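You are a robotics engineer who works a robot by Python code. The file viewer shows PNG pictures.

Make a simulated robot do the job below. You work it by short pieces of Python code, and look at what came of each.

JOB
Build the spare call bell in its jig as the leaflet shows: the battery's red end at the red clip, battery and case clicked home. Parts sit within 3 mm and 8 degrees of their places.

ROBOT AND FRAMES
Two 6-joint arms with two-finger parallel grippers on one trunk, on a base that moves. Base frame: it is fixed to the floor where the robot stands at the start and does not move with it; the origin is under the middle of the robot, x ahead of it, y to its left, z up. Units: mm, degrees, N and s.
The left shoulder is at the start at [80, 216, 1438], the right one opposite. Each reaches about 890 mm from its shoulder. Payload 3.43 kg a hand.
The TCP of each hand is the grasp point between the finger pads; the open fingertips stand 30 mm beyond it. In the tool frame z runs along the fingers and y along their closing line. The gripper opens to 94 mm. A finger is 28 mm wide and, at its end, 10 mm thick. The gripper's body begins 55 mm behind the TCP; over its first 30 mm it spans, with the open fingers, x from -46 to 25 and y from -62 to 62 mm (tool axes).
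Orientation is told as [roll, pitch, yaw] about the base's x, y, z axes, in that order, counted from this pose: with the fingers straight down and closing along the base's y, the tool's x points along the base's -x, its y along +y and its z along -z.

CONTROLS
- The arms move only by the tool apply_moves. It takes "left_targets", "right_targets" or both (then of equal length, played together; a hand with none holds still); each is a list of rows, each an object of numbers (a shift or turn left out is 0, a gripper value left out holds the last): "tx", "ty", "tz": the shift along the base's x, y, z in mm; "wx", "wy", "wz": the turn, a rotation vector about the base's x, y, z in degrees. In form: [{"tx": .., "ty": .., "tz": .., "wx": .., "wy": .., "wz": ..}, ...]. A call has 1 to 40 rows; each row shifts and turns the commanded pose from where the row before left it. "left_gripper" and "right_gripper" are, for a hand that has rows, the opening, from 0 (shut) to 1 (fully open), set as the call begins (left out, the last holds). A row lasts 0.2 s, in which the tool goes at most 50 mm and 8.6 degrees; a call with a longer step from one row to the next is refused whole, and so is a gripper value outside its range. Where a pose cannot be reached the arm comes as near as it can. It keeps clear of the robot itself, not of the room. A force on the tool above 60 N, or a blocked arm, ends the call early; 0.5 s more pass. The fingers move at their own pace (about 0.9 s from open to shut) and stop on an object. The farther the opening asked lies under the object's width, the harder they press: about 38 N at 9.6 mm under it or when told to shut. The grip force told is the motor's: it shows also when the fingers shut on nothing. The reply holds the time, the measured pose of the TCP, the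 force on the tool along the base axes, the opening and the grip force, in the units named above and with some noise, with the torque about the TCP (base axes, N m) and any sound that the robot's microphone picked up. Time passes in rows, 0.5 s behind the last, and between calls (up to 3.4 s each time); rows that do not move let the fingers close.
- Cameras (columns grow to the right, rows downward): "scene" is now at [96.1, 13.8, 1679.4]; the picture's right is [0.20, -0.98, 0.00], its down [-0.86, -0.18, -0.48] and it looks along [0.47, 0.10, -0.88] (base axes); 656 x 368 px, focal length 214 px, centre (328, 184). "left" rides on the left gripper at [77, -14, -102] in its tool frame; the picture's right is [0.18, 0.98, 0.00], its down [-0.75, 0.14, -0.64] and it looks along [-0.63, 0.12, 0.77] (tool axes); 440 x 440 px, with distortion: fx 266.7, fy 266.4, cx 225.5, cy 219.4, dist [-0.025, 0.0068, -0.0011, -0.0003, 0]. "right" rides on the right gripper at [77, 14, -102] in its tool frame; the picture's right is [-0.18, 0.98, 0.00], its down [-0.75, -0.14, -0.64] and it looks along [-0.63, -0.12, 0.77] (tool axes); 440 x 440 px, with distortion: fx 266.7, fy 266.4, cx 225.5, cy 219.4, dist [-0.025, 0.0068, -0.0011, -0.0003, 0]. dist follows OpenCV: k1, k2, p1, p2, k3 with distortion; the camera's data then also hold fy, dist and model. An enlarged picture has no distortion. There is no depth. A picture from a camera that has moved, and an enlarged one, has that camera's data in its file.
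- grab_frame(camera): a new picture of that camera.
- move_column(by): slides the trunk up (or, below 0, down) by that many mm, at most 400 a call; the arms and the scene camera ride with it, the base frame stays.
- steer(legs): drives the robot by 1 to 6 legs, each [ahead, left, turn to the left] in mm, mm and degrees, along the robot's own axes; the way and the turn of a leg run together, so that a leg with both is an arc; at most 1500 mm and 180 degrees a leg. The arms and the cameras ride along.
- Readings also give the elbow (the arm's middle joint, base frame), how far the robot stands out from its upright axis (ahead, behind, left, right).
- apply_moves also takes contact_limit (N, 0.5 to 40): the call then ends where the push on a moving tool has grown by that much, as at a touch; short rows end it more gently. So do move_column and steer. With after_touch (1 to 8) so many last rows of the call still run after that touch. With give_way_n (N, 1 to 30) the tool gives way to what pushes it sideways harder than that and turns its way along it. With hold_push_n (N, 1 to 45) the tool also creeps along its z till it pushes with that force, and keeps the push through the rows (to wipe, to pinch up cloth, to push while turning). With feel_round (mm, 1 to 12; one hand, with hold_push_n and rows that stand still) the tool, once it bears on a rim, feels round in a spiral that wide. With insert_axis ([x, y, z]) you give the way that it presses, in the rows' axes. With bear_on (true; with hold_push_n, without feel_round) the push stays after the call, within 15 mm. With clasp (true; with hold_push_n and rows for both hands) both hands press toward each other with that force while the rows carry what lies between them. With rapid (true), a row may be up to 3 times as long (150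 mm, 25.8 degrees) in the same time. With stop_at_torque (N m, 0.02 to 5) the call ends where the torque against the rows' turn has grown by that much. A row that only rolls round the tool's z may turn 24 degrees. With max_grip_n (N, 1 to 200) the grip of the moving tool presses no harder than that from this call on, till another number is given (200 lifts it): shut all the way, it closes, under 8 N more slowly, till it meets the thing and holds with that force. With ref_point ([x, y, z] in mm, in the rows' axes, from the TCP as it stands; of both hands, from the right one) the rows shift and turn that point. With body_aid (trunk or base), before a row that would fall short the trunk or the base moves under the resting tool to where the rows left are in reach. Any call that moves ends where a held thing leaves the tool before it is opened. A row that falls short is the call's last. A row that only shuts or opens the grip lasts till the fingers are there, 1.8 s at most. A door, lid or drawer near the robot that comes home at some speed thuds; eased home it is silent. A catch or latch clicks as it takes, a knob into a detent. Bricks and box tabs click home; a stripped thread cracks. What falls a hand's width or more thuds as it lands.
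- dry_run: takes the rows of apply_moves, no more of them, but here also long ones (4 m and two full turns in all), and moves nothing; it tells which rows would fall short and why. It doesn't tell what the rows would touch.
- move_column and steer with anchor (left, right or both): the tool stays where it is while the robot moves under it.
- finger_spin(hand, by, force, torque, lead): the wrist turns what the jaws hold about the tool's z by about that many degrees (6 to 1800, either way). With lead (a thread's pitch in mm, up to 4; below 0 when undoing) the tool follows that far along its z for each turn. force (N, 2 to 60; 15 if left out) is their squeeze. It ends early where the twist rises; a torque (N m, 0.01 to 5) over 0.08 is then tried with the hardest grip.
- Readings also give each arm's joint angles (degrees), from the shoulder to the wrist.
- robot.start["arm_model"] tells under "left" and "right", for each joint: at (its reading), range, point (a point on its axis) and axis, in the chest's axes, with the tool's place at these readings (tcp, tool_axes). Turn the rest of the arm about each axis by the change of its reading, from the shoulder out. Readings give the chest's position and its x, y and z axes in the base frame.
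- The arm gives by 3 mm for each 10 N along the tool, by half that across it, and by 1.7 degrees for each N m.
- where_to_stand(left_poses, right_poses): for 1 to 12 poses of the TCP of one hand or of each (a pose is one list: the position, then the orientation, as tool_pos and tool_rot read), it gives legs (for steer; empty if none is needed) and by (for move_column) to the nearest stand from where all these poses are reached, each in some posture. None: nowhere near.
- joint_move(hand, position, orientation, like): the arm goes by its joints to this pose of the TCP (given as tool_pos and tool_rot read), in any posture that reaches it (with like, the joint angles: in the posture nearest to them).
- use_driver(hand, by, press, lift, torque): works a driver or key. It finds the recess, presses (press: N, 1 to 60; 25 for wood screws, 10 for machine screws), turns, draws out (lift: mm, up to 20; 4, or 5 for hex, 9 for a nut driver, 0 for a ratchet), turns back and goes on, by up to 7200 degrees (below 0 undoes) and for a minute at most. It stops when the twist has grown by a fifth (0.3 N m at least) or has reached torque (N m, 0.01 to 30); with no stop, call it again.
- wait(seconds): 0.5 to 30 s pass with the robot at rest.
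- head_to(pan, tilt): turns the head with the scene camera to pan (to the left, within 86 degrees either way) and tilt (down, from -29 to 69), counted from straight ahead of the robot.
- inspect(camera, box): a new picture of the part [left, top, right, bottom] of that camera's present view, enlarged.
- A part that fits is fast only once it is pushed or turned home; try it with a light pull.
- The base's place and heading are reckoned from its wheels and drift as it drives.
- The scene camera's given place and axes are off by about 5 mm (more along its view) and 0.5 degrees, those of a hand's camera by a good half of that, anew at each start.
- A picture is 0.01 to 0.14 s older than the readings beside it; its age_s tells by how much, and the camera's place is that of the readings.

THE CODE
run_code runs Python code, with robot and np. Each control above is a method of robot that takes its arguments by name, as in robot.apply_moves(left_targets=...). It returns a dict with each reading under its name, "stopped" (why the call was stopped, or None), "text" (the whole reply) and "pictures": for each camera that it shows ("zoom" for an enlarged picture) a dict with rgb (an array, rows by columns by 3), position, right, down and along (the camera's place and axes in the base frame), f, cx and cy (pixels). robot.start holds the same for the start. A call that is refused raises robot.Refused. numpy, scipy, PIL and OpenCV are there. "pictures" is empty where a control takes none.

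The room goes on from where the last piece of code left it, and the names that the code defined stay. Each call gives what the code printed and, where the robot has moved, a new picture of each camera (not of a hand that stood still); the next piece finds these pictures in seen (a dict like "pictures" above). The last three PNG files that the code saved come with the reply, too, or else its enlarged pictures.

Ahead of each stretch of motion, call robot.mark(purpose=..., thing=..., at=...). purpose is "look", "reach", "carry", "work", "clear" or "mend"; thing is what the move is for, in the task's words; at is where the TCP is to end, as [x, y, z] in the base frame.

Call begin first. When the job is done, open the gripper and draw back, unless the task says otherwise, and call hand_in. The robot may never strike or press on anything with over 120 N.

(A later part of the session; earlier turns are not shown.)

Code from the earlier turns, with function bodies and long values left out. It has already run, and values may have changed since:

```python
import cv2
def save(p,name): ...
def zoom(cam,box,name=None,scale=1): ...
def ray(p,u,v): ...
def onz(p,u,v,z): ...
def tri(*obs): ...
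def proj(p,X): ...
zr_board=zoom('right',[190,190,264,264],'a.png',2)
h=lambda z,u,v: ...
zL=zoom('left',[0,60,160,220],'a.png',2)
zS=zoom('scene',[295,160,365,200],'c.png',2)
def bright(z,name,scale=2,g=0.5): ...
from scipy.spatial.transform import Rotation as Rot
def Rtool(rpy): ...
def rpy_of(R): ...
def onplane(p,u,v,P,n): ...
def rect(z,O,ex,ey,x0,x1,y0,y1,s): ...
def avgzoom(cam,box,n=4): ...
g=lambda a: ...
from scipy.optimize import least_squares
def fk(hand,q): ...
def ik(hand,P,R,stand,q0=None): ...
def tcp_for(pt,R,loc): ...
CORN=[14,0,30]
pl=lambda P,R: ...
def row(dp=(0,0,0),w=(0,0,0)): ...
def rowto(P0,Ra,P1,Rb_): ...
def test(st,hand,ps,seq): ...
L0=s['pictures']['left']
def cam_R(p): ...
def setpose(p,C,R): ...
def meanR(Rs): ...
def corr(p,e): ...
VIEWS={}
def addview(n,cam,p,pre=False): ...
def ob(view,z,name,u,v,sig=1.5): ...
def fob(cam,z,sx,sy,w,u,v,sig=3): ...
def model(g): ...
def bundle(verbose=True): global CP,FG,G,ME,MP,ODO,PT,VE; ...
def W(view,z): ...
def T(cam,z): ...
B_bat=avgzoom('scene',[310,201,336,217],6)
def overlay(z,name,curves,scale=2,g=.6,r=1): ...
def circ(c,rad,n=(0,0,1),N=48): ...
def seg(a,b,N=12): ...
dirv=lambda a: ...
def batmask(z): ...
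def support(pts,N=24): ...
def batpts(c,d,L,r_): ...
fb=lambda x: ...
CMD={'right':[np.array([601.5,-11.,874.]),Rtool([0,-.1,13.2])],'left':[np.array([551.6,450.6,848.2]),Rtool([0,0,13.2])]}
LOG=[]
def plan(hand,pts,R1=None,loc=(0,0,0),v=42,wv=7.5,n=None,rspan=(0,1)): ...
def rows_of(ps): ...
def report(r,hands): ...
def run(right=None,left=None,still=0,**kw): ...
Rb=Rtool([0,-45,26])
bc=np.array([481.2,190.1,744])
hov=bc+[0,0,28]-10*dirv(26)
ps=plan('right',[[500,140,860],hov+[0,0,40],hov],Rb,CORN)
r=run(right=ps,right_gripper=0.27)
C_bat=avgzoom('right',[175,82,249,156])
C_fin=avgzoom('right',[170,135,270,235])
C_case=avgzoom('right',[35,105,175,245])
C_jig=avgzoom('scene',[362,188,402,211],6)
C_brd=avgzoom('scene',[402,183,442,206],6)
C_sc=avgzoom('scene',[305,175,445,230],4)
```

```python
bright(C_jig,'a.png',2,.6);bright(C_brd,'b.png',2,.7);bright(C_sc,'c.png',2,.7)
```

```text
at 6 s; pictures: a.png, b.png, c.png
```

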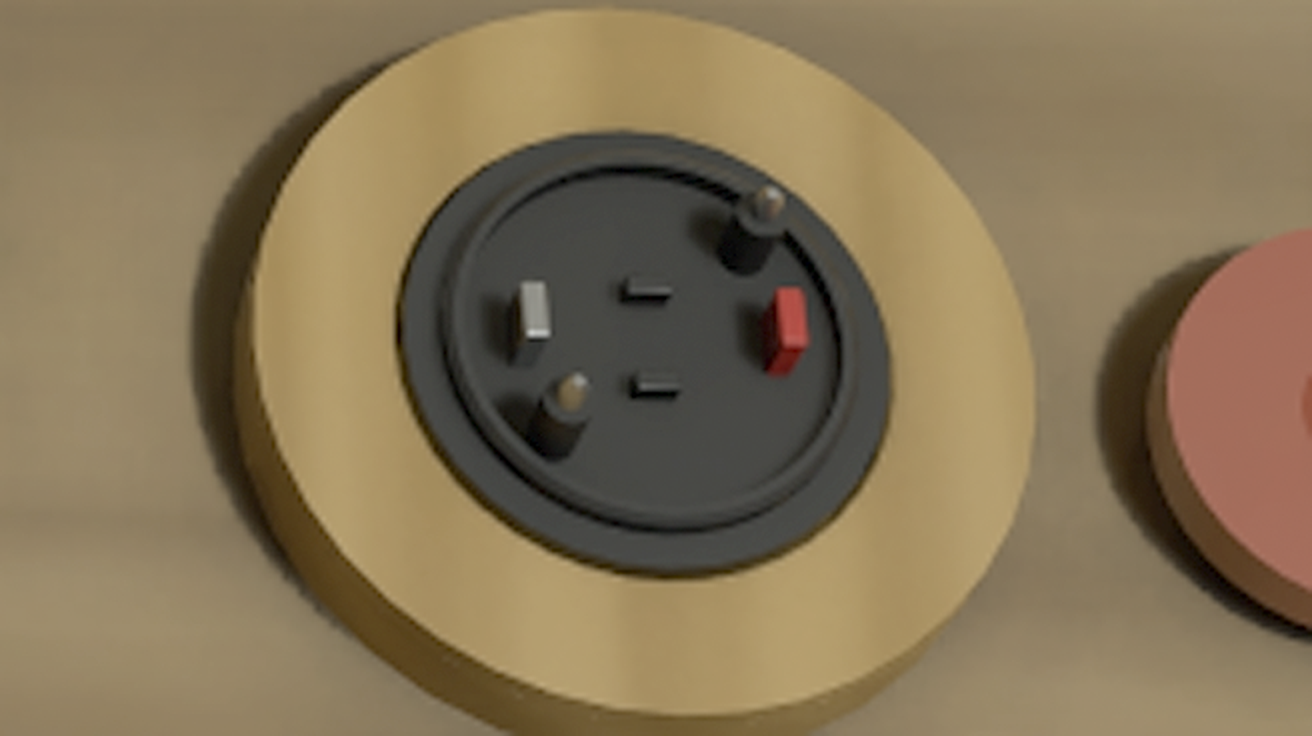

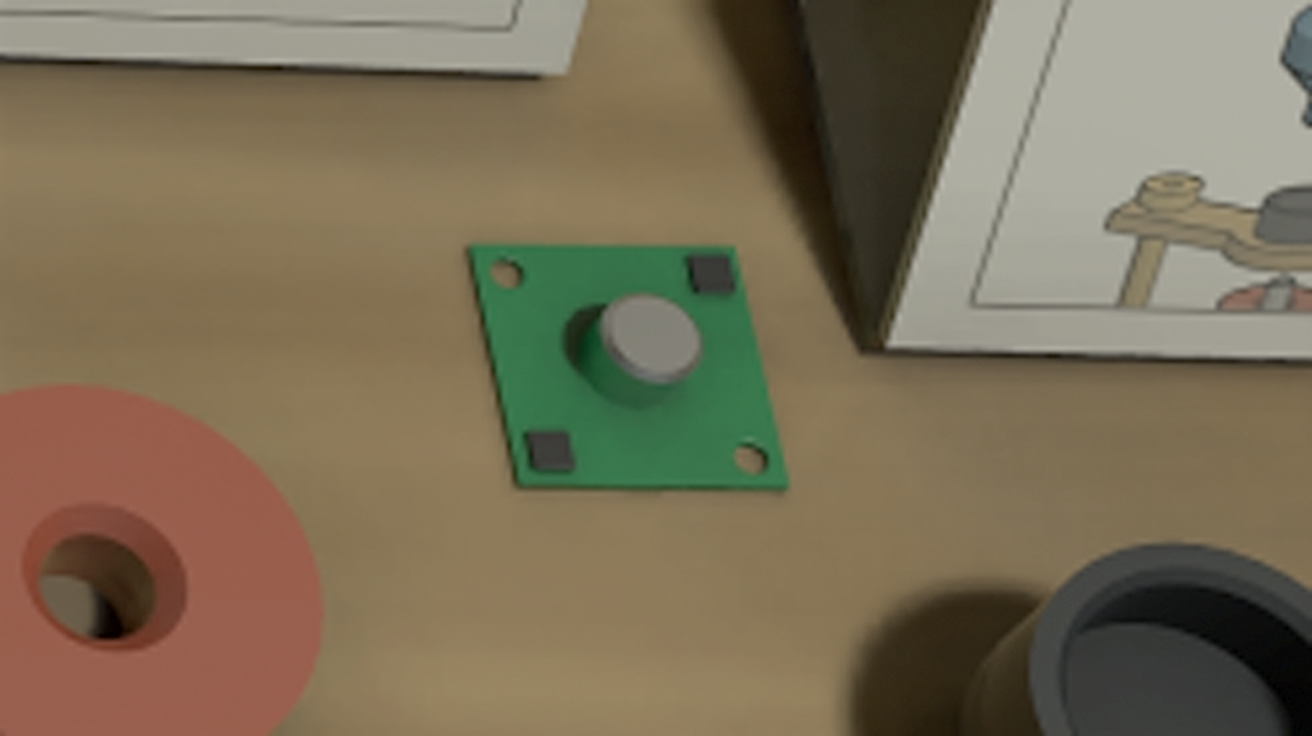

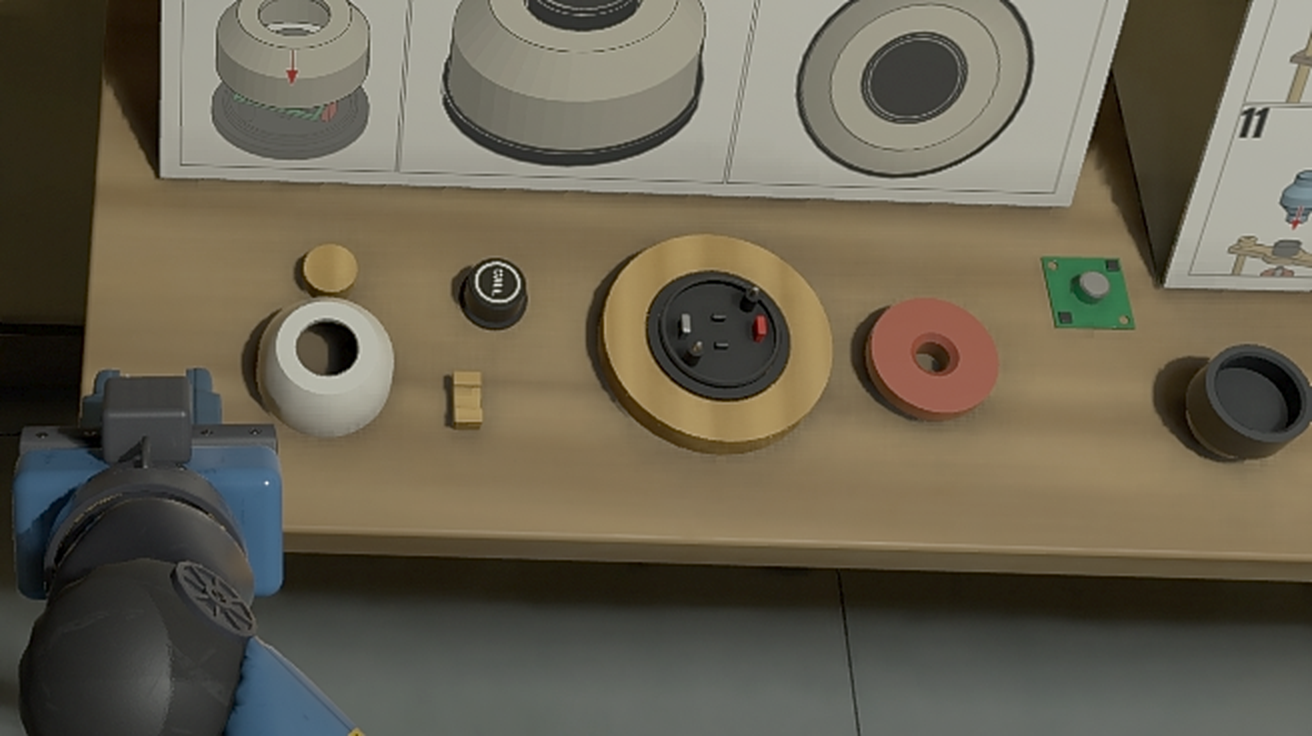

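```python
addview('RC','right',C_bat);addview('SC','scene',C_jig)
ob('RC',C_bat,'batred',374,315);ob('SB',B_bat,'batred',637,481,2)
ob('RC',C_fin,'lfc',562,351);ob('RC',C_case,'lf',638,567);ob('RC',C_case,'case',568,521,3);ob('RC',C_case,'btn',172,579,2)
ob('RC',C_fin,'lf0',495,414);ob('L0',zL,'lf0',727,326);ob('S0',zS,'lf0',166,362);ob('SC',C_sc,'lf0',181,164,1)
ob('SC',C_sc,'lf',399,172,1);ob('SC',C_sc,'lf2',726,183,1);ob('SC',C_sc,'btn',497.5,282,1);ob('SC',C_sc,'case',327,348,1);ob('SC',C_sc,'cyl',330.5,268,1)
for k,uv in dict(red=(792,316),grey=(536,308),gF=(648,285),gN=(658,380),pinF=(773,192),pinN=(577,378)).items(): ob('SC',C_jig,k,*uv,2.5)
for k,a,b in (('hA',(315,415),(751,458)),('hB',(568,451),(506,273)),('sw',(444,474),(653,335)),('tea',(270,548),(887,346)),('lf3',(670,632),(511,29))):
    ob('R0',zr_board,k,*a);ob('SC',C_brd,k,*b,2)
fob('right',C_fin,1,-1,25.9,217,240);fob('right',C_fin,1,1,25.9,657,166);fob('right',C_fin,-1,-1,25.9,320,580,5)
bundle()
z=W('RC',C_bat)
ed=np.array([(270,325),(285,268),(330,229),(385,218),(440,234),(476,272),(505,350),(545,465),(575,565),(566,605),(530,642),(480,657),(430,642),(400,607),(340,487),(300,410),(277,360)])/2
def hulld(P2,q):
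    hl=cv2.convexHull(P2.astype(np.float32));return np.array([cv2.pointPolygonTest(hl,(float(a),float(b)),True) for a,b in q])
from scipy.spatial import ConvexHull
def hulld(P2,q):
    E=ConvexHull(P2).equations;return (q@E[:,:2].T+E[:,2]).max(1)
def batpts(c,d,L,r_,ch=.5): return np.vstack([circ(c+sg*d*(L/2-a),r_-b,d) for sg in (1,-1) for a,b in ((0,ch),(ch,0))])
fb=lambda x:batpts(PT['batred']-dirv(x[0])*x[1]/2,dirv(x[0]),x[1],x[2])
so=least_squares(lambda x:hulld(proj(z,fb(x)),ed),[206,28,5]);print(so.x,np.abs(so.fun).max());BAT=so.x
bc=PT['batred']-dirv(so.x[0])*so.x[1]/2;print('centre',bc)
def toolpose(view):
    cam=VIEWS[view][0];C,R=CP[view];c,r_=MP[cam];Rt=R@r_.T;return C-Rt@c,Rt
P,R=toolpose('RC');print(P,rpy_of(R),'corner',P+R@CORN,'delta',bc-(P+R@CORN))
overlay(z,'a.png',[fb(so.x)]);
```

```text
cost 36.17404129536587 75 11
{'cx': (621.76, 0.93), 'cy': (-14.81, 0.68), 'cz': (756.36, 1.42), 'yaw': (-66.91, 0.23), 'px': (13.53, 0.1), 'py': (13.64, 0.1), 'hpin': (17.66, 0.3), 'hpost': (11.99, 0.24), 'xc': (16.33, 0.1), 'hc': (10.04, 0.27), 'yg': (6.72, 0.07), 'hg': (4.48, 0.28)}
right [ 1.22 -1.85 -0.89 -0.07 -0.01 -0.08] [0.39 0.57 0.63 0.18 0.13 0.08]
left [ 0.76  0.27  0.85  0.15  0.25 -0.12] [0.61 0.68 0.62 0.23 0.21 0.09]
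scene [4.81 2.02 4.4  0.27 0.11 0.12] [2.88 3.08 2.2  0.2  0.18 0.13]
odo [-0.76  1.23  0.03] finger [13.74  0.81 29.9 ]
S0 [ 0.43  0.06  0.32 -0.01  0.08  0.05]
R0 [ 0.2   0.65 -0.94 -0.04  0.07  0.03]
L0 [ 0.33 -0.21 -0.    0.01  0.02  0.01]
RA [ 0.58  0.38  0.72 -0.04  0.04 -0.1 ]
RB [-0.48 -0.57 -0.74  0.05 -0.06  0.05]
SB [-0.14  0.03 -0.07  0.02 -0.03  0.04]
RC [-0.54 -0.61  0.37  0.04 -0.09 -0.  ]
SC [-0.07  0.01 -0.15  0.   -0.04 -0.09]
batred [468.5  183.48 743.57] [0.96 0.73 1.04]
btn [604.    82.49 756.34] [0.87 0.67 1.05]
case [537.56 137.42 767.46] [0.84 0.68 0.99]
cyl [581.83 153.87 750.74] [0.95 0.72 1.26]
hA [ 715.69 -179.79  738.6 ] [3.42 1.55 4.78]
hB [ 728.63 -143.71  739.72] [2.79 1.18 3.78]
lf [641.55 145.86 749.92] [0.98 0.74 1.12]
lf0 [602.28 238.55 750.15] [0.96 0.82 1.12]
lf2 [697.99   6.12 753.79] [2.94 0.79 4.37]
lf3 [ 757.98 -133.04  751.15] [2.61 1.12 3.25]
lfc [595.57 245.77 744.46] [0.96 0.83 1.12]
sw [ 721.2  -161.34  749.37] [2.95 1.3  3.98]
tea [ 736.38 -191.08  743.83] [3.37 1.6  4.44]
[206.65  28.38   4.97] 1.8031258947974322
centre [481.18 189.85 743.57]
[460.48 183.01 801.36] [ -0.01 -44.84  25.9 ] corner [470.58 187.91 770.22] delta [ 10.6    1.94 -26.65]
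at 6 s; pictures: a.png
```

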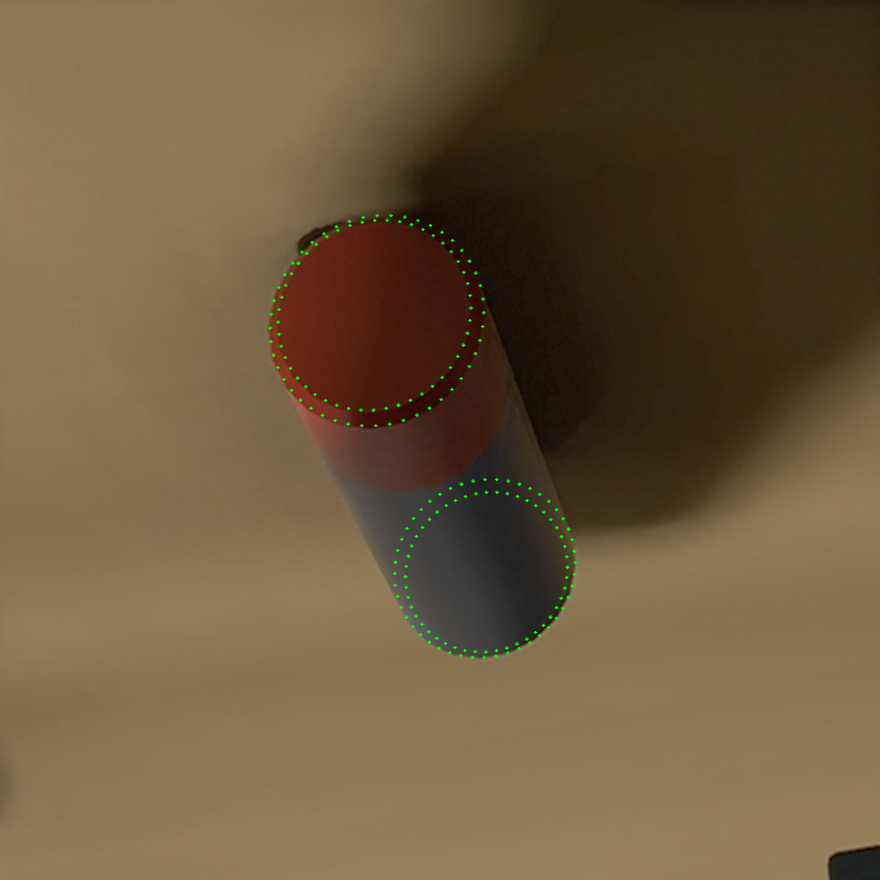

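```python
def cur(hand,loc=(0,0,0)): return CMD[hand][0]+CMD[hand][1]@np.array(loc,float)
Rb=Rtool([0,-45,26.6])
tg=cur('right',CORN)+[10.6,1.9,-30.1]
r=run(right=plan('right',[tg+[0,0,18],tg],Rb,CORN,n=5));rD=r
D_bat=avgzoom('right',[180,115,260,195]);bright(D_bat,'a.png')
```

```text
t 7.7 stopped None trunk [-652.0, 188.0] chest [93.1, -4.2, 1320.1]
right [473.5, 182.8, 771.4] [-0.1, -45.3, 26.6] cmd [472.7  182.55 773.01] [  0.  -45.   26.6] F [-1.3, -0.8, -0.5] M [-0.01, -0.01, 0.0] w 25.9 0.1 q [-55.5, -2.7, 0.0, 92.3, -34.3, -58.0, 52.5]
  >> right joints allow a turn about the tool's z of: [120.0, -220.0]
at 8 s; pictures: scene, right, a.png
```

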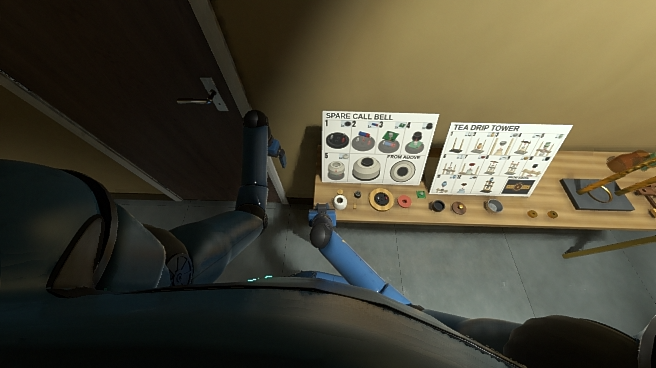

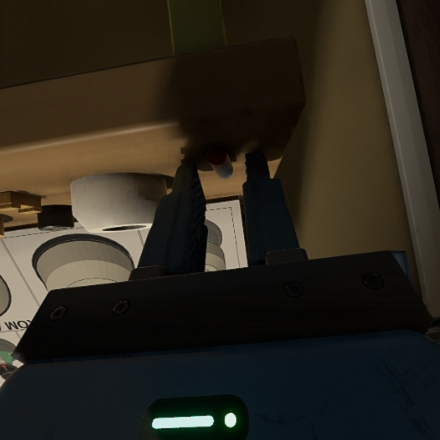

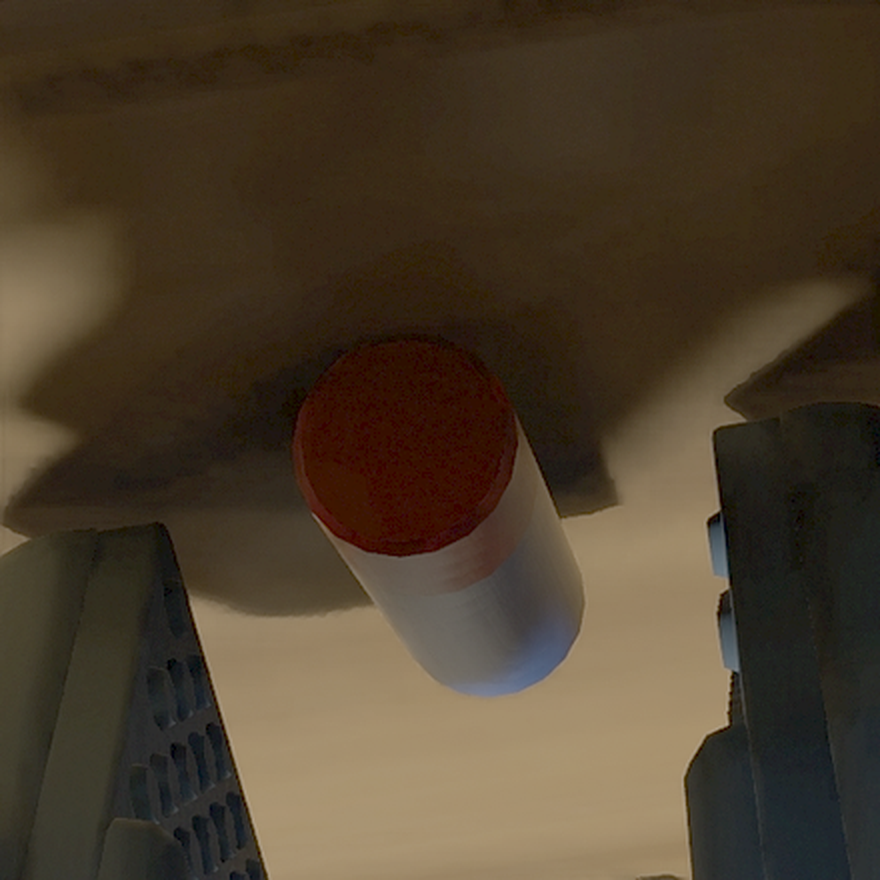

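```python
RL=Rtool([0,-45,0])  # levelled hand frame: x toward blue end, z up, origin at finger corner
def lev(z):
    C,R=MP['right'];return setpose(z,RL@(C-CORN),RL@R)
def fitbat(zz,ed,red,L=28.3,r_=4.98,name='a.png'):
    z=lev(zz);ed=np.array(ed)/2;red=np.array(red)/2
    def ax(x): return Rot.from_euler('yz',[x[3],x[4]],degrees=True).apply([1,0,0])
    f1=lambda x:batpts(x[:3],ax(x),L,r_)
    f2=lambda x:circ(x[:3]-ax(x)*(L/2-.5),r_,ax(x))
    so=least_squares(lambda x:np.r_[hulld(proj(z,f1(x)),ed),hulld(proj(z,f2(x)),red)],[0,0,3.5,0,0]);print('bat in hand',so.x,np.abs(so.fun).max())
    overlay(z,name,[f1(so.x)],g=.5);return so.x
x=fitbat(D_bat,[(293,455),(305,392),(350,350),(410,338),(470,352),(508,395),(545,485),(584,600),(575,645),(540,683),(492,696),(445,686),(412,655),(360,585),(315,515)],[(330,532),(365,551),(400,556),(450,545),(495,510),(517,460)])
```

```text
bat in hand [-2.08  0.74  4.12  0.4   0.38] 2.0580927241141467
at 8 s; pictures: a.png
```

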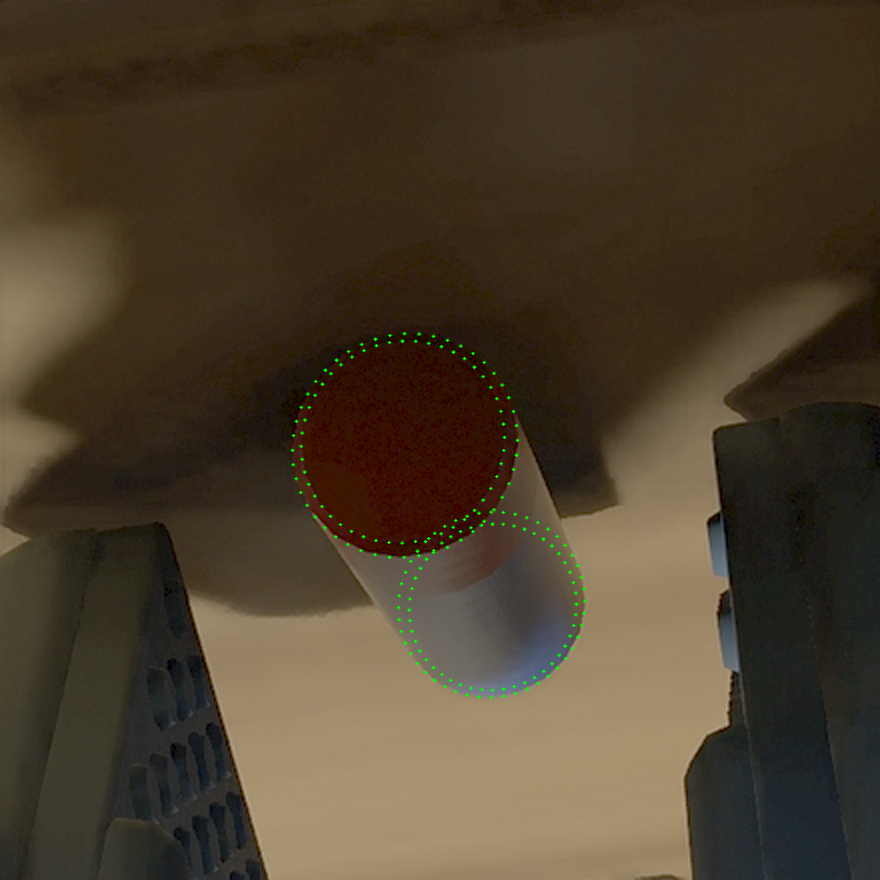

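```python
D_sc=avgzoom('scene',[305,175,445,230],4)
def track(za,zb,box,pad=25,up=4):
    x0,y0,x1,y1=box;gA=cv2.resize(za['rgb'],None,fx=up,fy=up,interpolation=cv2.INTER_CUBIC);gB=cv2.resize(zb['rgb'],None,fx=up,fy=up,interpolation=cv2.INTER_CUBIC)
    t=gA[y0*up:y1*up,x0*up:x1*up];X0=max(0,x0-pad);Y0=max(0,y0-pad)
    m=cv2.matchTemplate(gB[Y0*up:(y1+pad)*up,X0*up:(x1+pad)*up],t,cv2.TM_CCOEFF_NORMED);_,mx,_,l=cv2.minMaxLoc(m)
    return np.array([l[0]/up+X0-x0,l[1]/up+Y0-y0]),mx
print(track(C_sc,D_sc,(130,120,200,220)))
dd,mx=track(C_sc,D_sc,(52,186,96,216));print(dd,mx)
P,R=toolpose('RC');X=P+R@[-46,0,-55];zs=W('SC',C_sc)
o,d=ray(T('right',D_bat),403/2,441/2)
RD=Rot.from_euler('z',.6,degrees=True).as_matrix()@R
bg=track(C_sc,D_sc,(130,120,200,220))[0]
for t in range(128,136):
    Xt=o+d*t;PD=PT['batred']-RD@Xt
    print(t,RL@(Xt-CORN)+[14.15,0,0],PD-P,proj(zs,PD+RD@[-46,0,-55])-proj(zs,X)-(dd-bg))
```

```text
(array([0., 0.]), 0.9956351518630981)
[5.5 3. ] 0.8734430074691772
128 [-4.62  0.98  5.08] [ 15.19   2.96 -31.78] [[ 0.88 -3.77]]
129 [-3.68  0.87  4.76] [ 14.3    2.64 -31.45] [[ 0.74 -2.85]]
130 [-2.75  0.75  4.43] [ 13.41   2.32 -31.12] [[ 0.6  -1.92]]
131 [-1.81  0.64  4.1 ] [ 12.53   2.01 -30.79] [[ 0.46 -0.99]]
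132 [-0.87  0.53  3.77] [ 11.64   1.69 -30.46] [[ 0.32 -0.06]]
133 [0.06 0.41 3.44] [ 10.75   1.38 -30.12] [[0.17 0.87]]
134 [1.   0.3  3.11] [  9.86   1.06 -29.79] [[0.03 1.8 ]]
135 [1.94 0.18 2.78] [  8.97   0.75 -29.46] [[-0.11  2.73]]
at 8 s; pictures: 185_zoom.png, 186_zoom.png, 187_zoom.png
```

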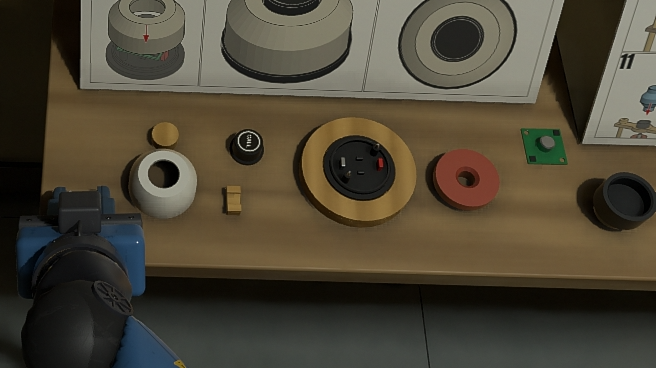

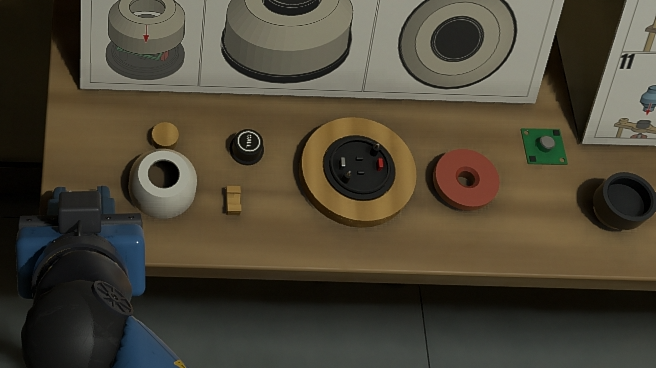

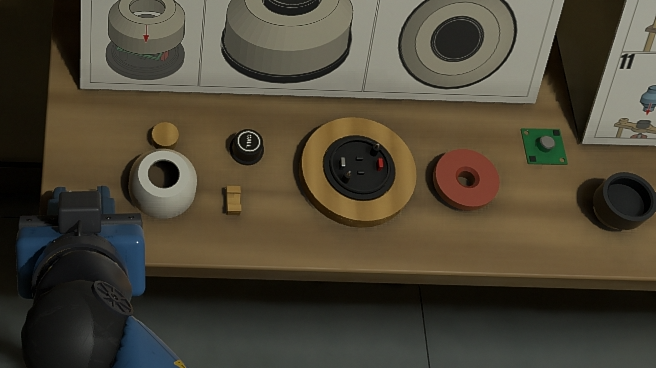

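```python
r=run(right=[CMD['right'],CMD['right']],right_gripper=0,max_grip_n=16)
E_bat=avgzoom('right',[180,115,260,195]);bright(E_bat,'a.png')
```

```text
t 9.1 stopped None trunk [-652.0, 188.0] chest [93.0, -4.3, 1320.1]
right [473.8, 182.9, 771.2] [-0.2, -45.1, 26.5] cmd [472.7  182.55 773.01] [  0.  -45.   26.6] F [-0.9, 0.7, 0.7] M [-0.03, -0.03, -0.01] w 8.9 20.0 q [-55.4, -2.7, 0.0, 92.2, -34.3, -58.0, 52.4]
  >> left_mean force: [0.03, 0.22, 0.01]
  >> right_mean force: [0.05, -0.13, 0.3]
  >> right joints allow a turn about the tool's z of: [120.0, -220.0]
at 9 s; pictures: scene, right, a.png
```

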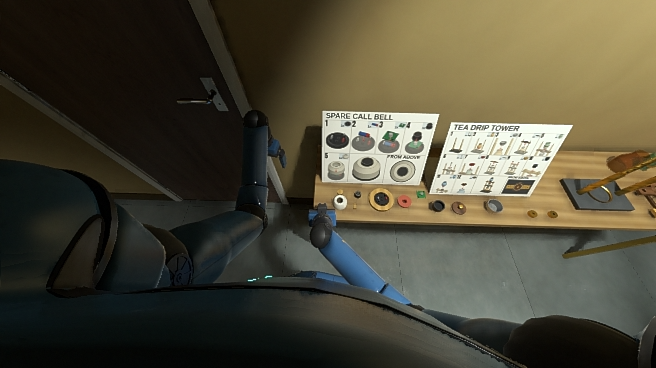

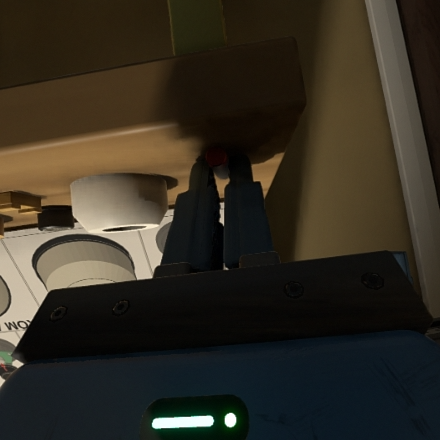

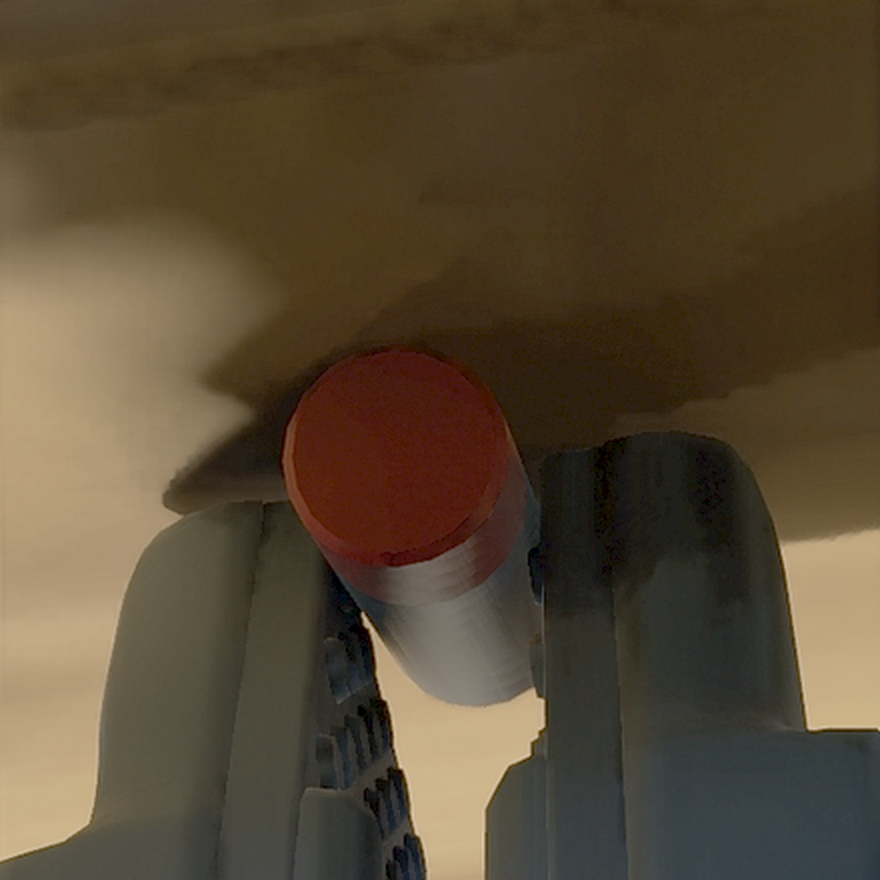

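```python
BLOC=np.array(CORN)+RL.T@[-0.9,0,4.2]
Rj=Rtool([0,-45,113.1]);JC=np.array([G['cx'],G['cy'],G['cz']])
b0=cur('right',BLOC);hov=JC+[0,0,26]
psR=plan('right',[b0+[0,0,80],(b0+hov)/2+[0,0,70],hov+[0,0,55],hov],Rj,BLOC,rspan=(.08,.92))
n=len(psR)-1
psL=plan('left',[CMD['left'][0],[580,178,860]],Rtool([0,0,-22]),n=n)
print(n,np.array([p+R@CORN for p,R in psR]))
print(robot.dry_run(right_targets=rows_of(psR),left_targets=rows_of(psL))['text'])
ext=[psR[-1],(psR[-1][0]-[0,0,18],Rj),(psR[-1][0]+[0,0,30],Rj),(np.array([722,-162,830.]),Rtool([0,0,69])),(np.array([722,-162,772.]),Rtool([0,0,69])),(np.array([700,-130,840.]),Rtool([0,0,50])),(JC+[0,0,70],Rtool([0,0,-22])),(JC+[0,0,45],Rtool([0,0,-22]))]
print(robot.dry_run(right_targets=rows_of(psR)+rows_of(ext),left_targets=rows_of(psL)+[row()]*(len(ext)-1))['text'])
P,R=psL[-1];C,Rm=MP['left'];print(proj(setpose(L0,P+R@C,R@Rm),JC))
```

```text
19 [[482.81 187.62 741.9 ]
 [483.04 187.28 749.23]
 [484.12 185.73 758.77]
 [486.62 182.12 769.54]
 [491.03 175.75 780.62]
 [497.7  166.1  791.2 ]
 [506.72 153.04 800.67]
 [517.92 136.81 808.58]
 [530.86 118.02 814.66]
 [544.95  97.57 818.75]
 [559.43  76.52 820.8 ]
 [573.51  56.04 820.83]
 [586.44  37.2  818.93]
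 [597.61  20.9  815.26]
 [606.6    7.76 810.06]
 [613.23  -1.98 803.71]
 [617.61  -8.45 796.68]
 [620.1  -12.09 789.59]
 [621.17 -13.65 783.16]
 [621.41 -13.98 778.16]]
every row is in reach
every row is in reach
[[ 37.21 207.22]]
at 9 s; pictures: scene
```

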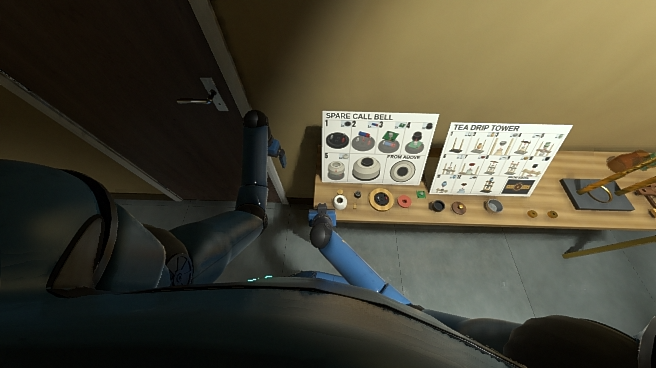

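```python
robot.mark(purpose='carry',thing='battery',at=[float(x) for x in tcp_for(JC+[0,0,9],Rj,BLOC)])
r=run(right=psR,left=psL,left_gripper=0.46);rF=r
F_bat=avgzoom('right',[160,85,270,195]);bright(F_bat,'a.png')
F_l=avgzoom('left',[0,165,76,241]);bright(F_l,'b.png')
F_sc=avgzoom('scene',[362,188,402,211],6);bright(F_sc,'c.png',2,.6)
```

```text
t 13.5 stopped None trunk [-652.0, 188.0] chest [93.1, -4.3, 1320.1]
right [625.6, -24.1, 807.6] [-0.1, -45.0, 113.0] cmd [625.84 -24.39 809.27] [  0.  -45.  113.1] F [-0.3, 0.6, 1.5] M [0.0, -0.03, -0.01] w 8.9 19.5 q [8.5, 17.7, 0.0, 73.0, 43.7, -103.3, -102.7]
left [580.0, 176.7, 859.5] [0.1, 0.0, -21.8] cmd [580. 178. 860.] [  0.   0. -22.] F [-0.8, -1.1, 0.3] M [0.02, 0.02, 0.01] w 42.8 0.1 q [-19.2, 18.6, 0.0, 92.1, -0.1, -110.5, -15.9]
  >> left joints allow a turn about the tool's z of: [150.0, -180.0]
  >> right joints allow a turn about the tool's z of: [270.0, -70.0]
at 13 s; pictures: scene, right, left, a.png, b.png, c.png
```

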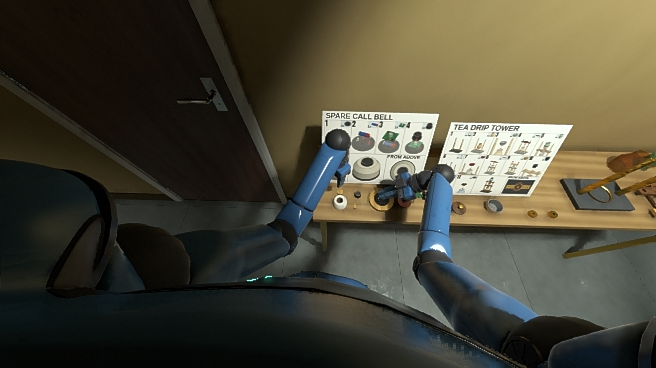

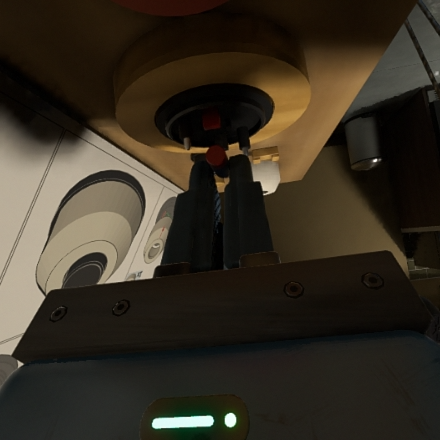

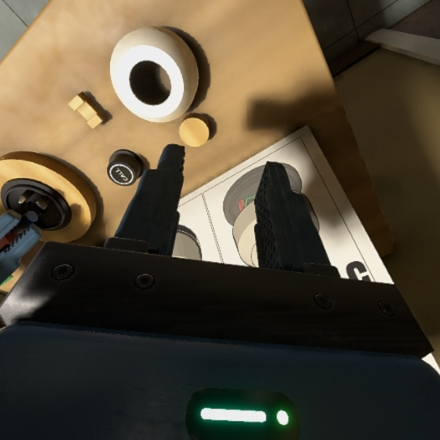

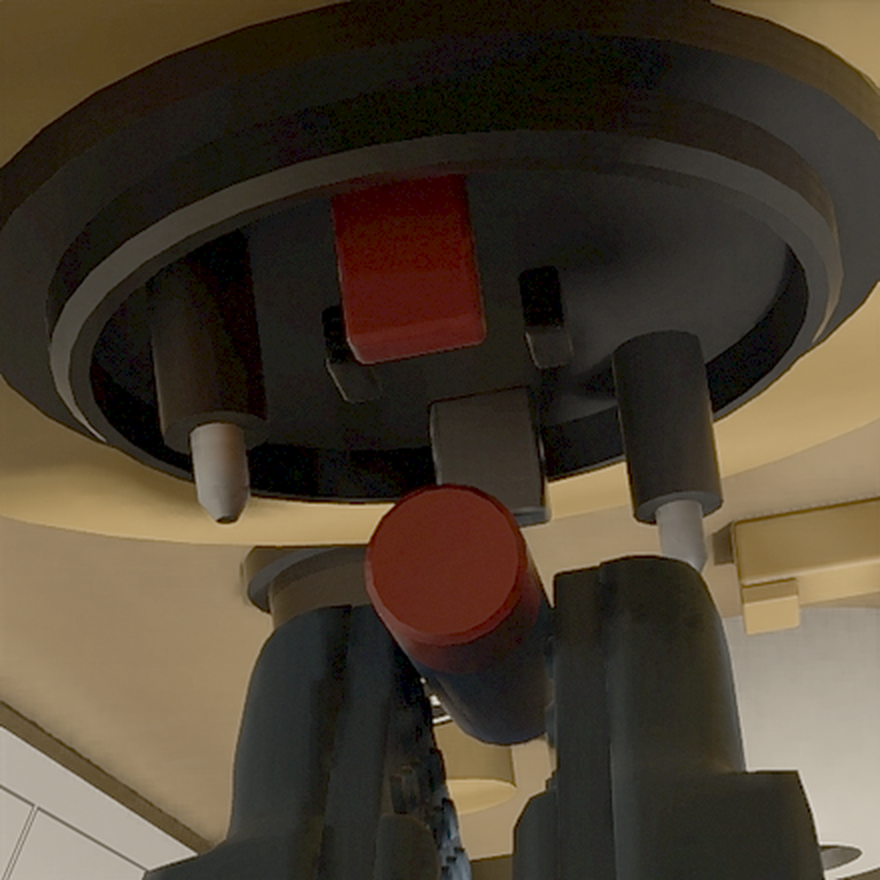

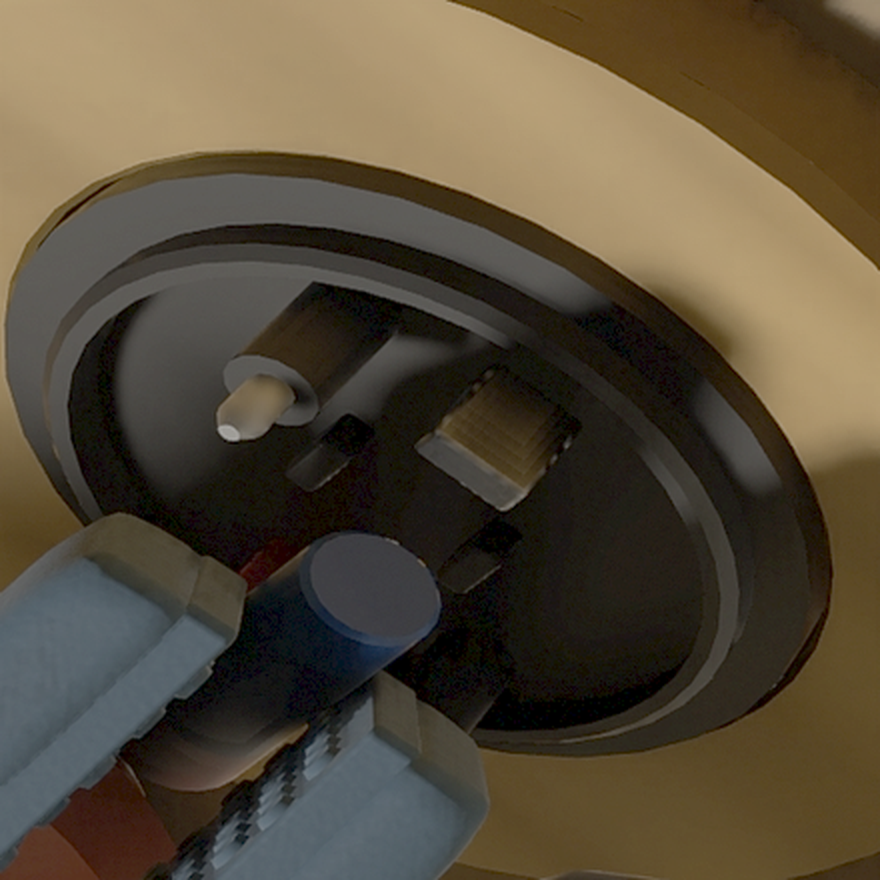

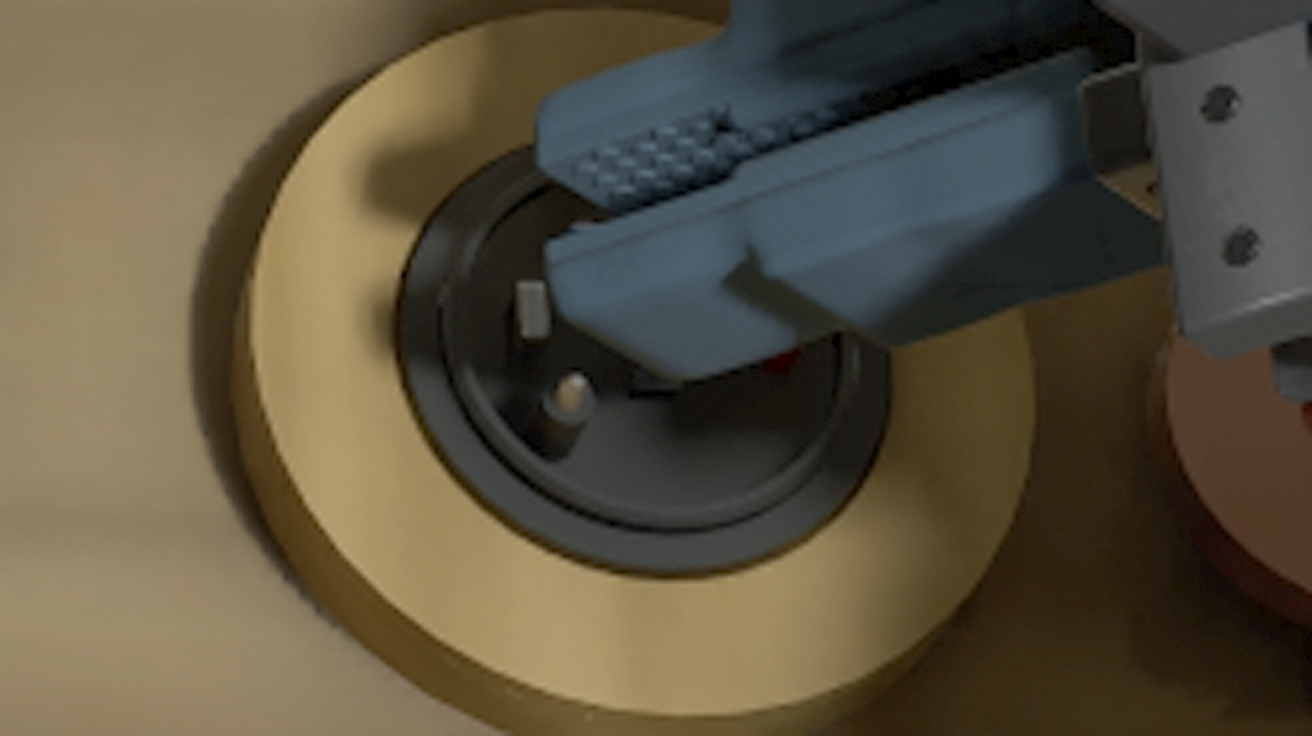

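```python
F_lb=avgzoom('left',[88,130,162,204]);bright(F_lb,'a.png')
F_lc=avgzoom('left',[95,20,225,150]);bright(F_lc,'b.png',2,1)
F_ll=avgzoom('left',[160,100,320,260]);bright(F_ll,'c.png',2,.7)
```

```text
at 13 s; pictures: a.png, b.png, c.png
```

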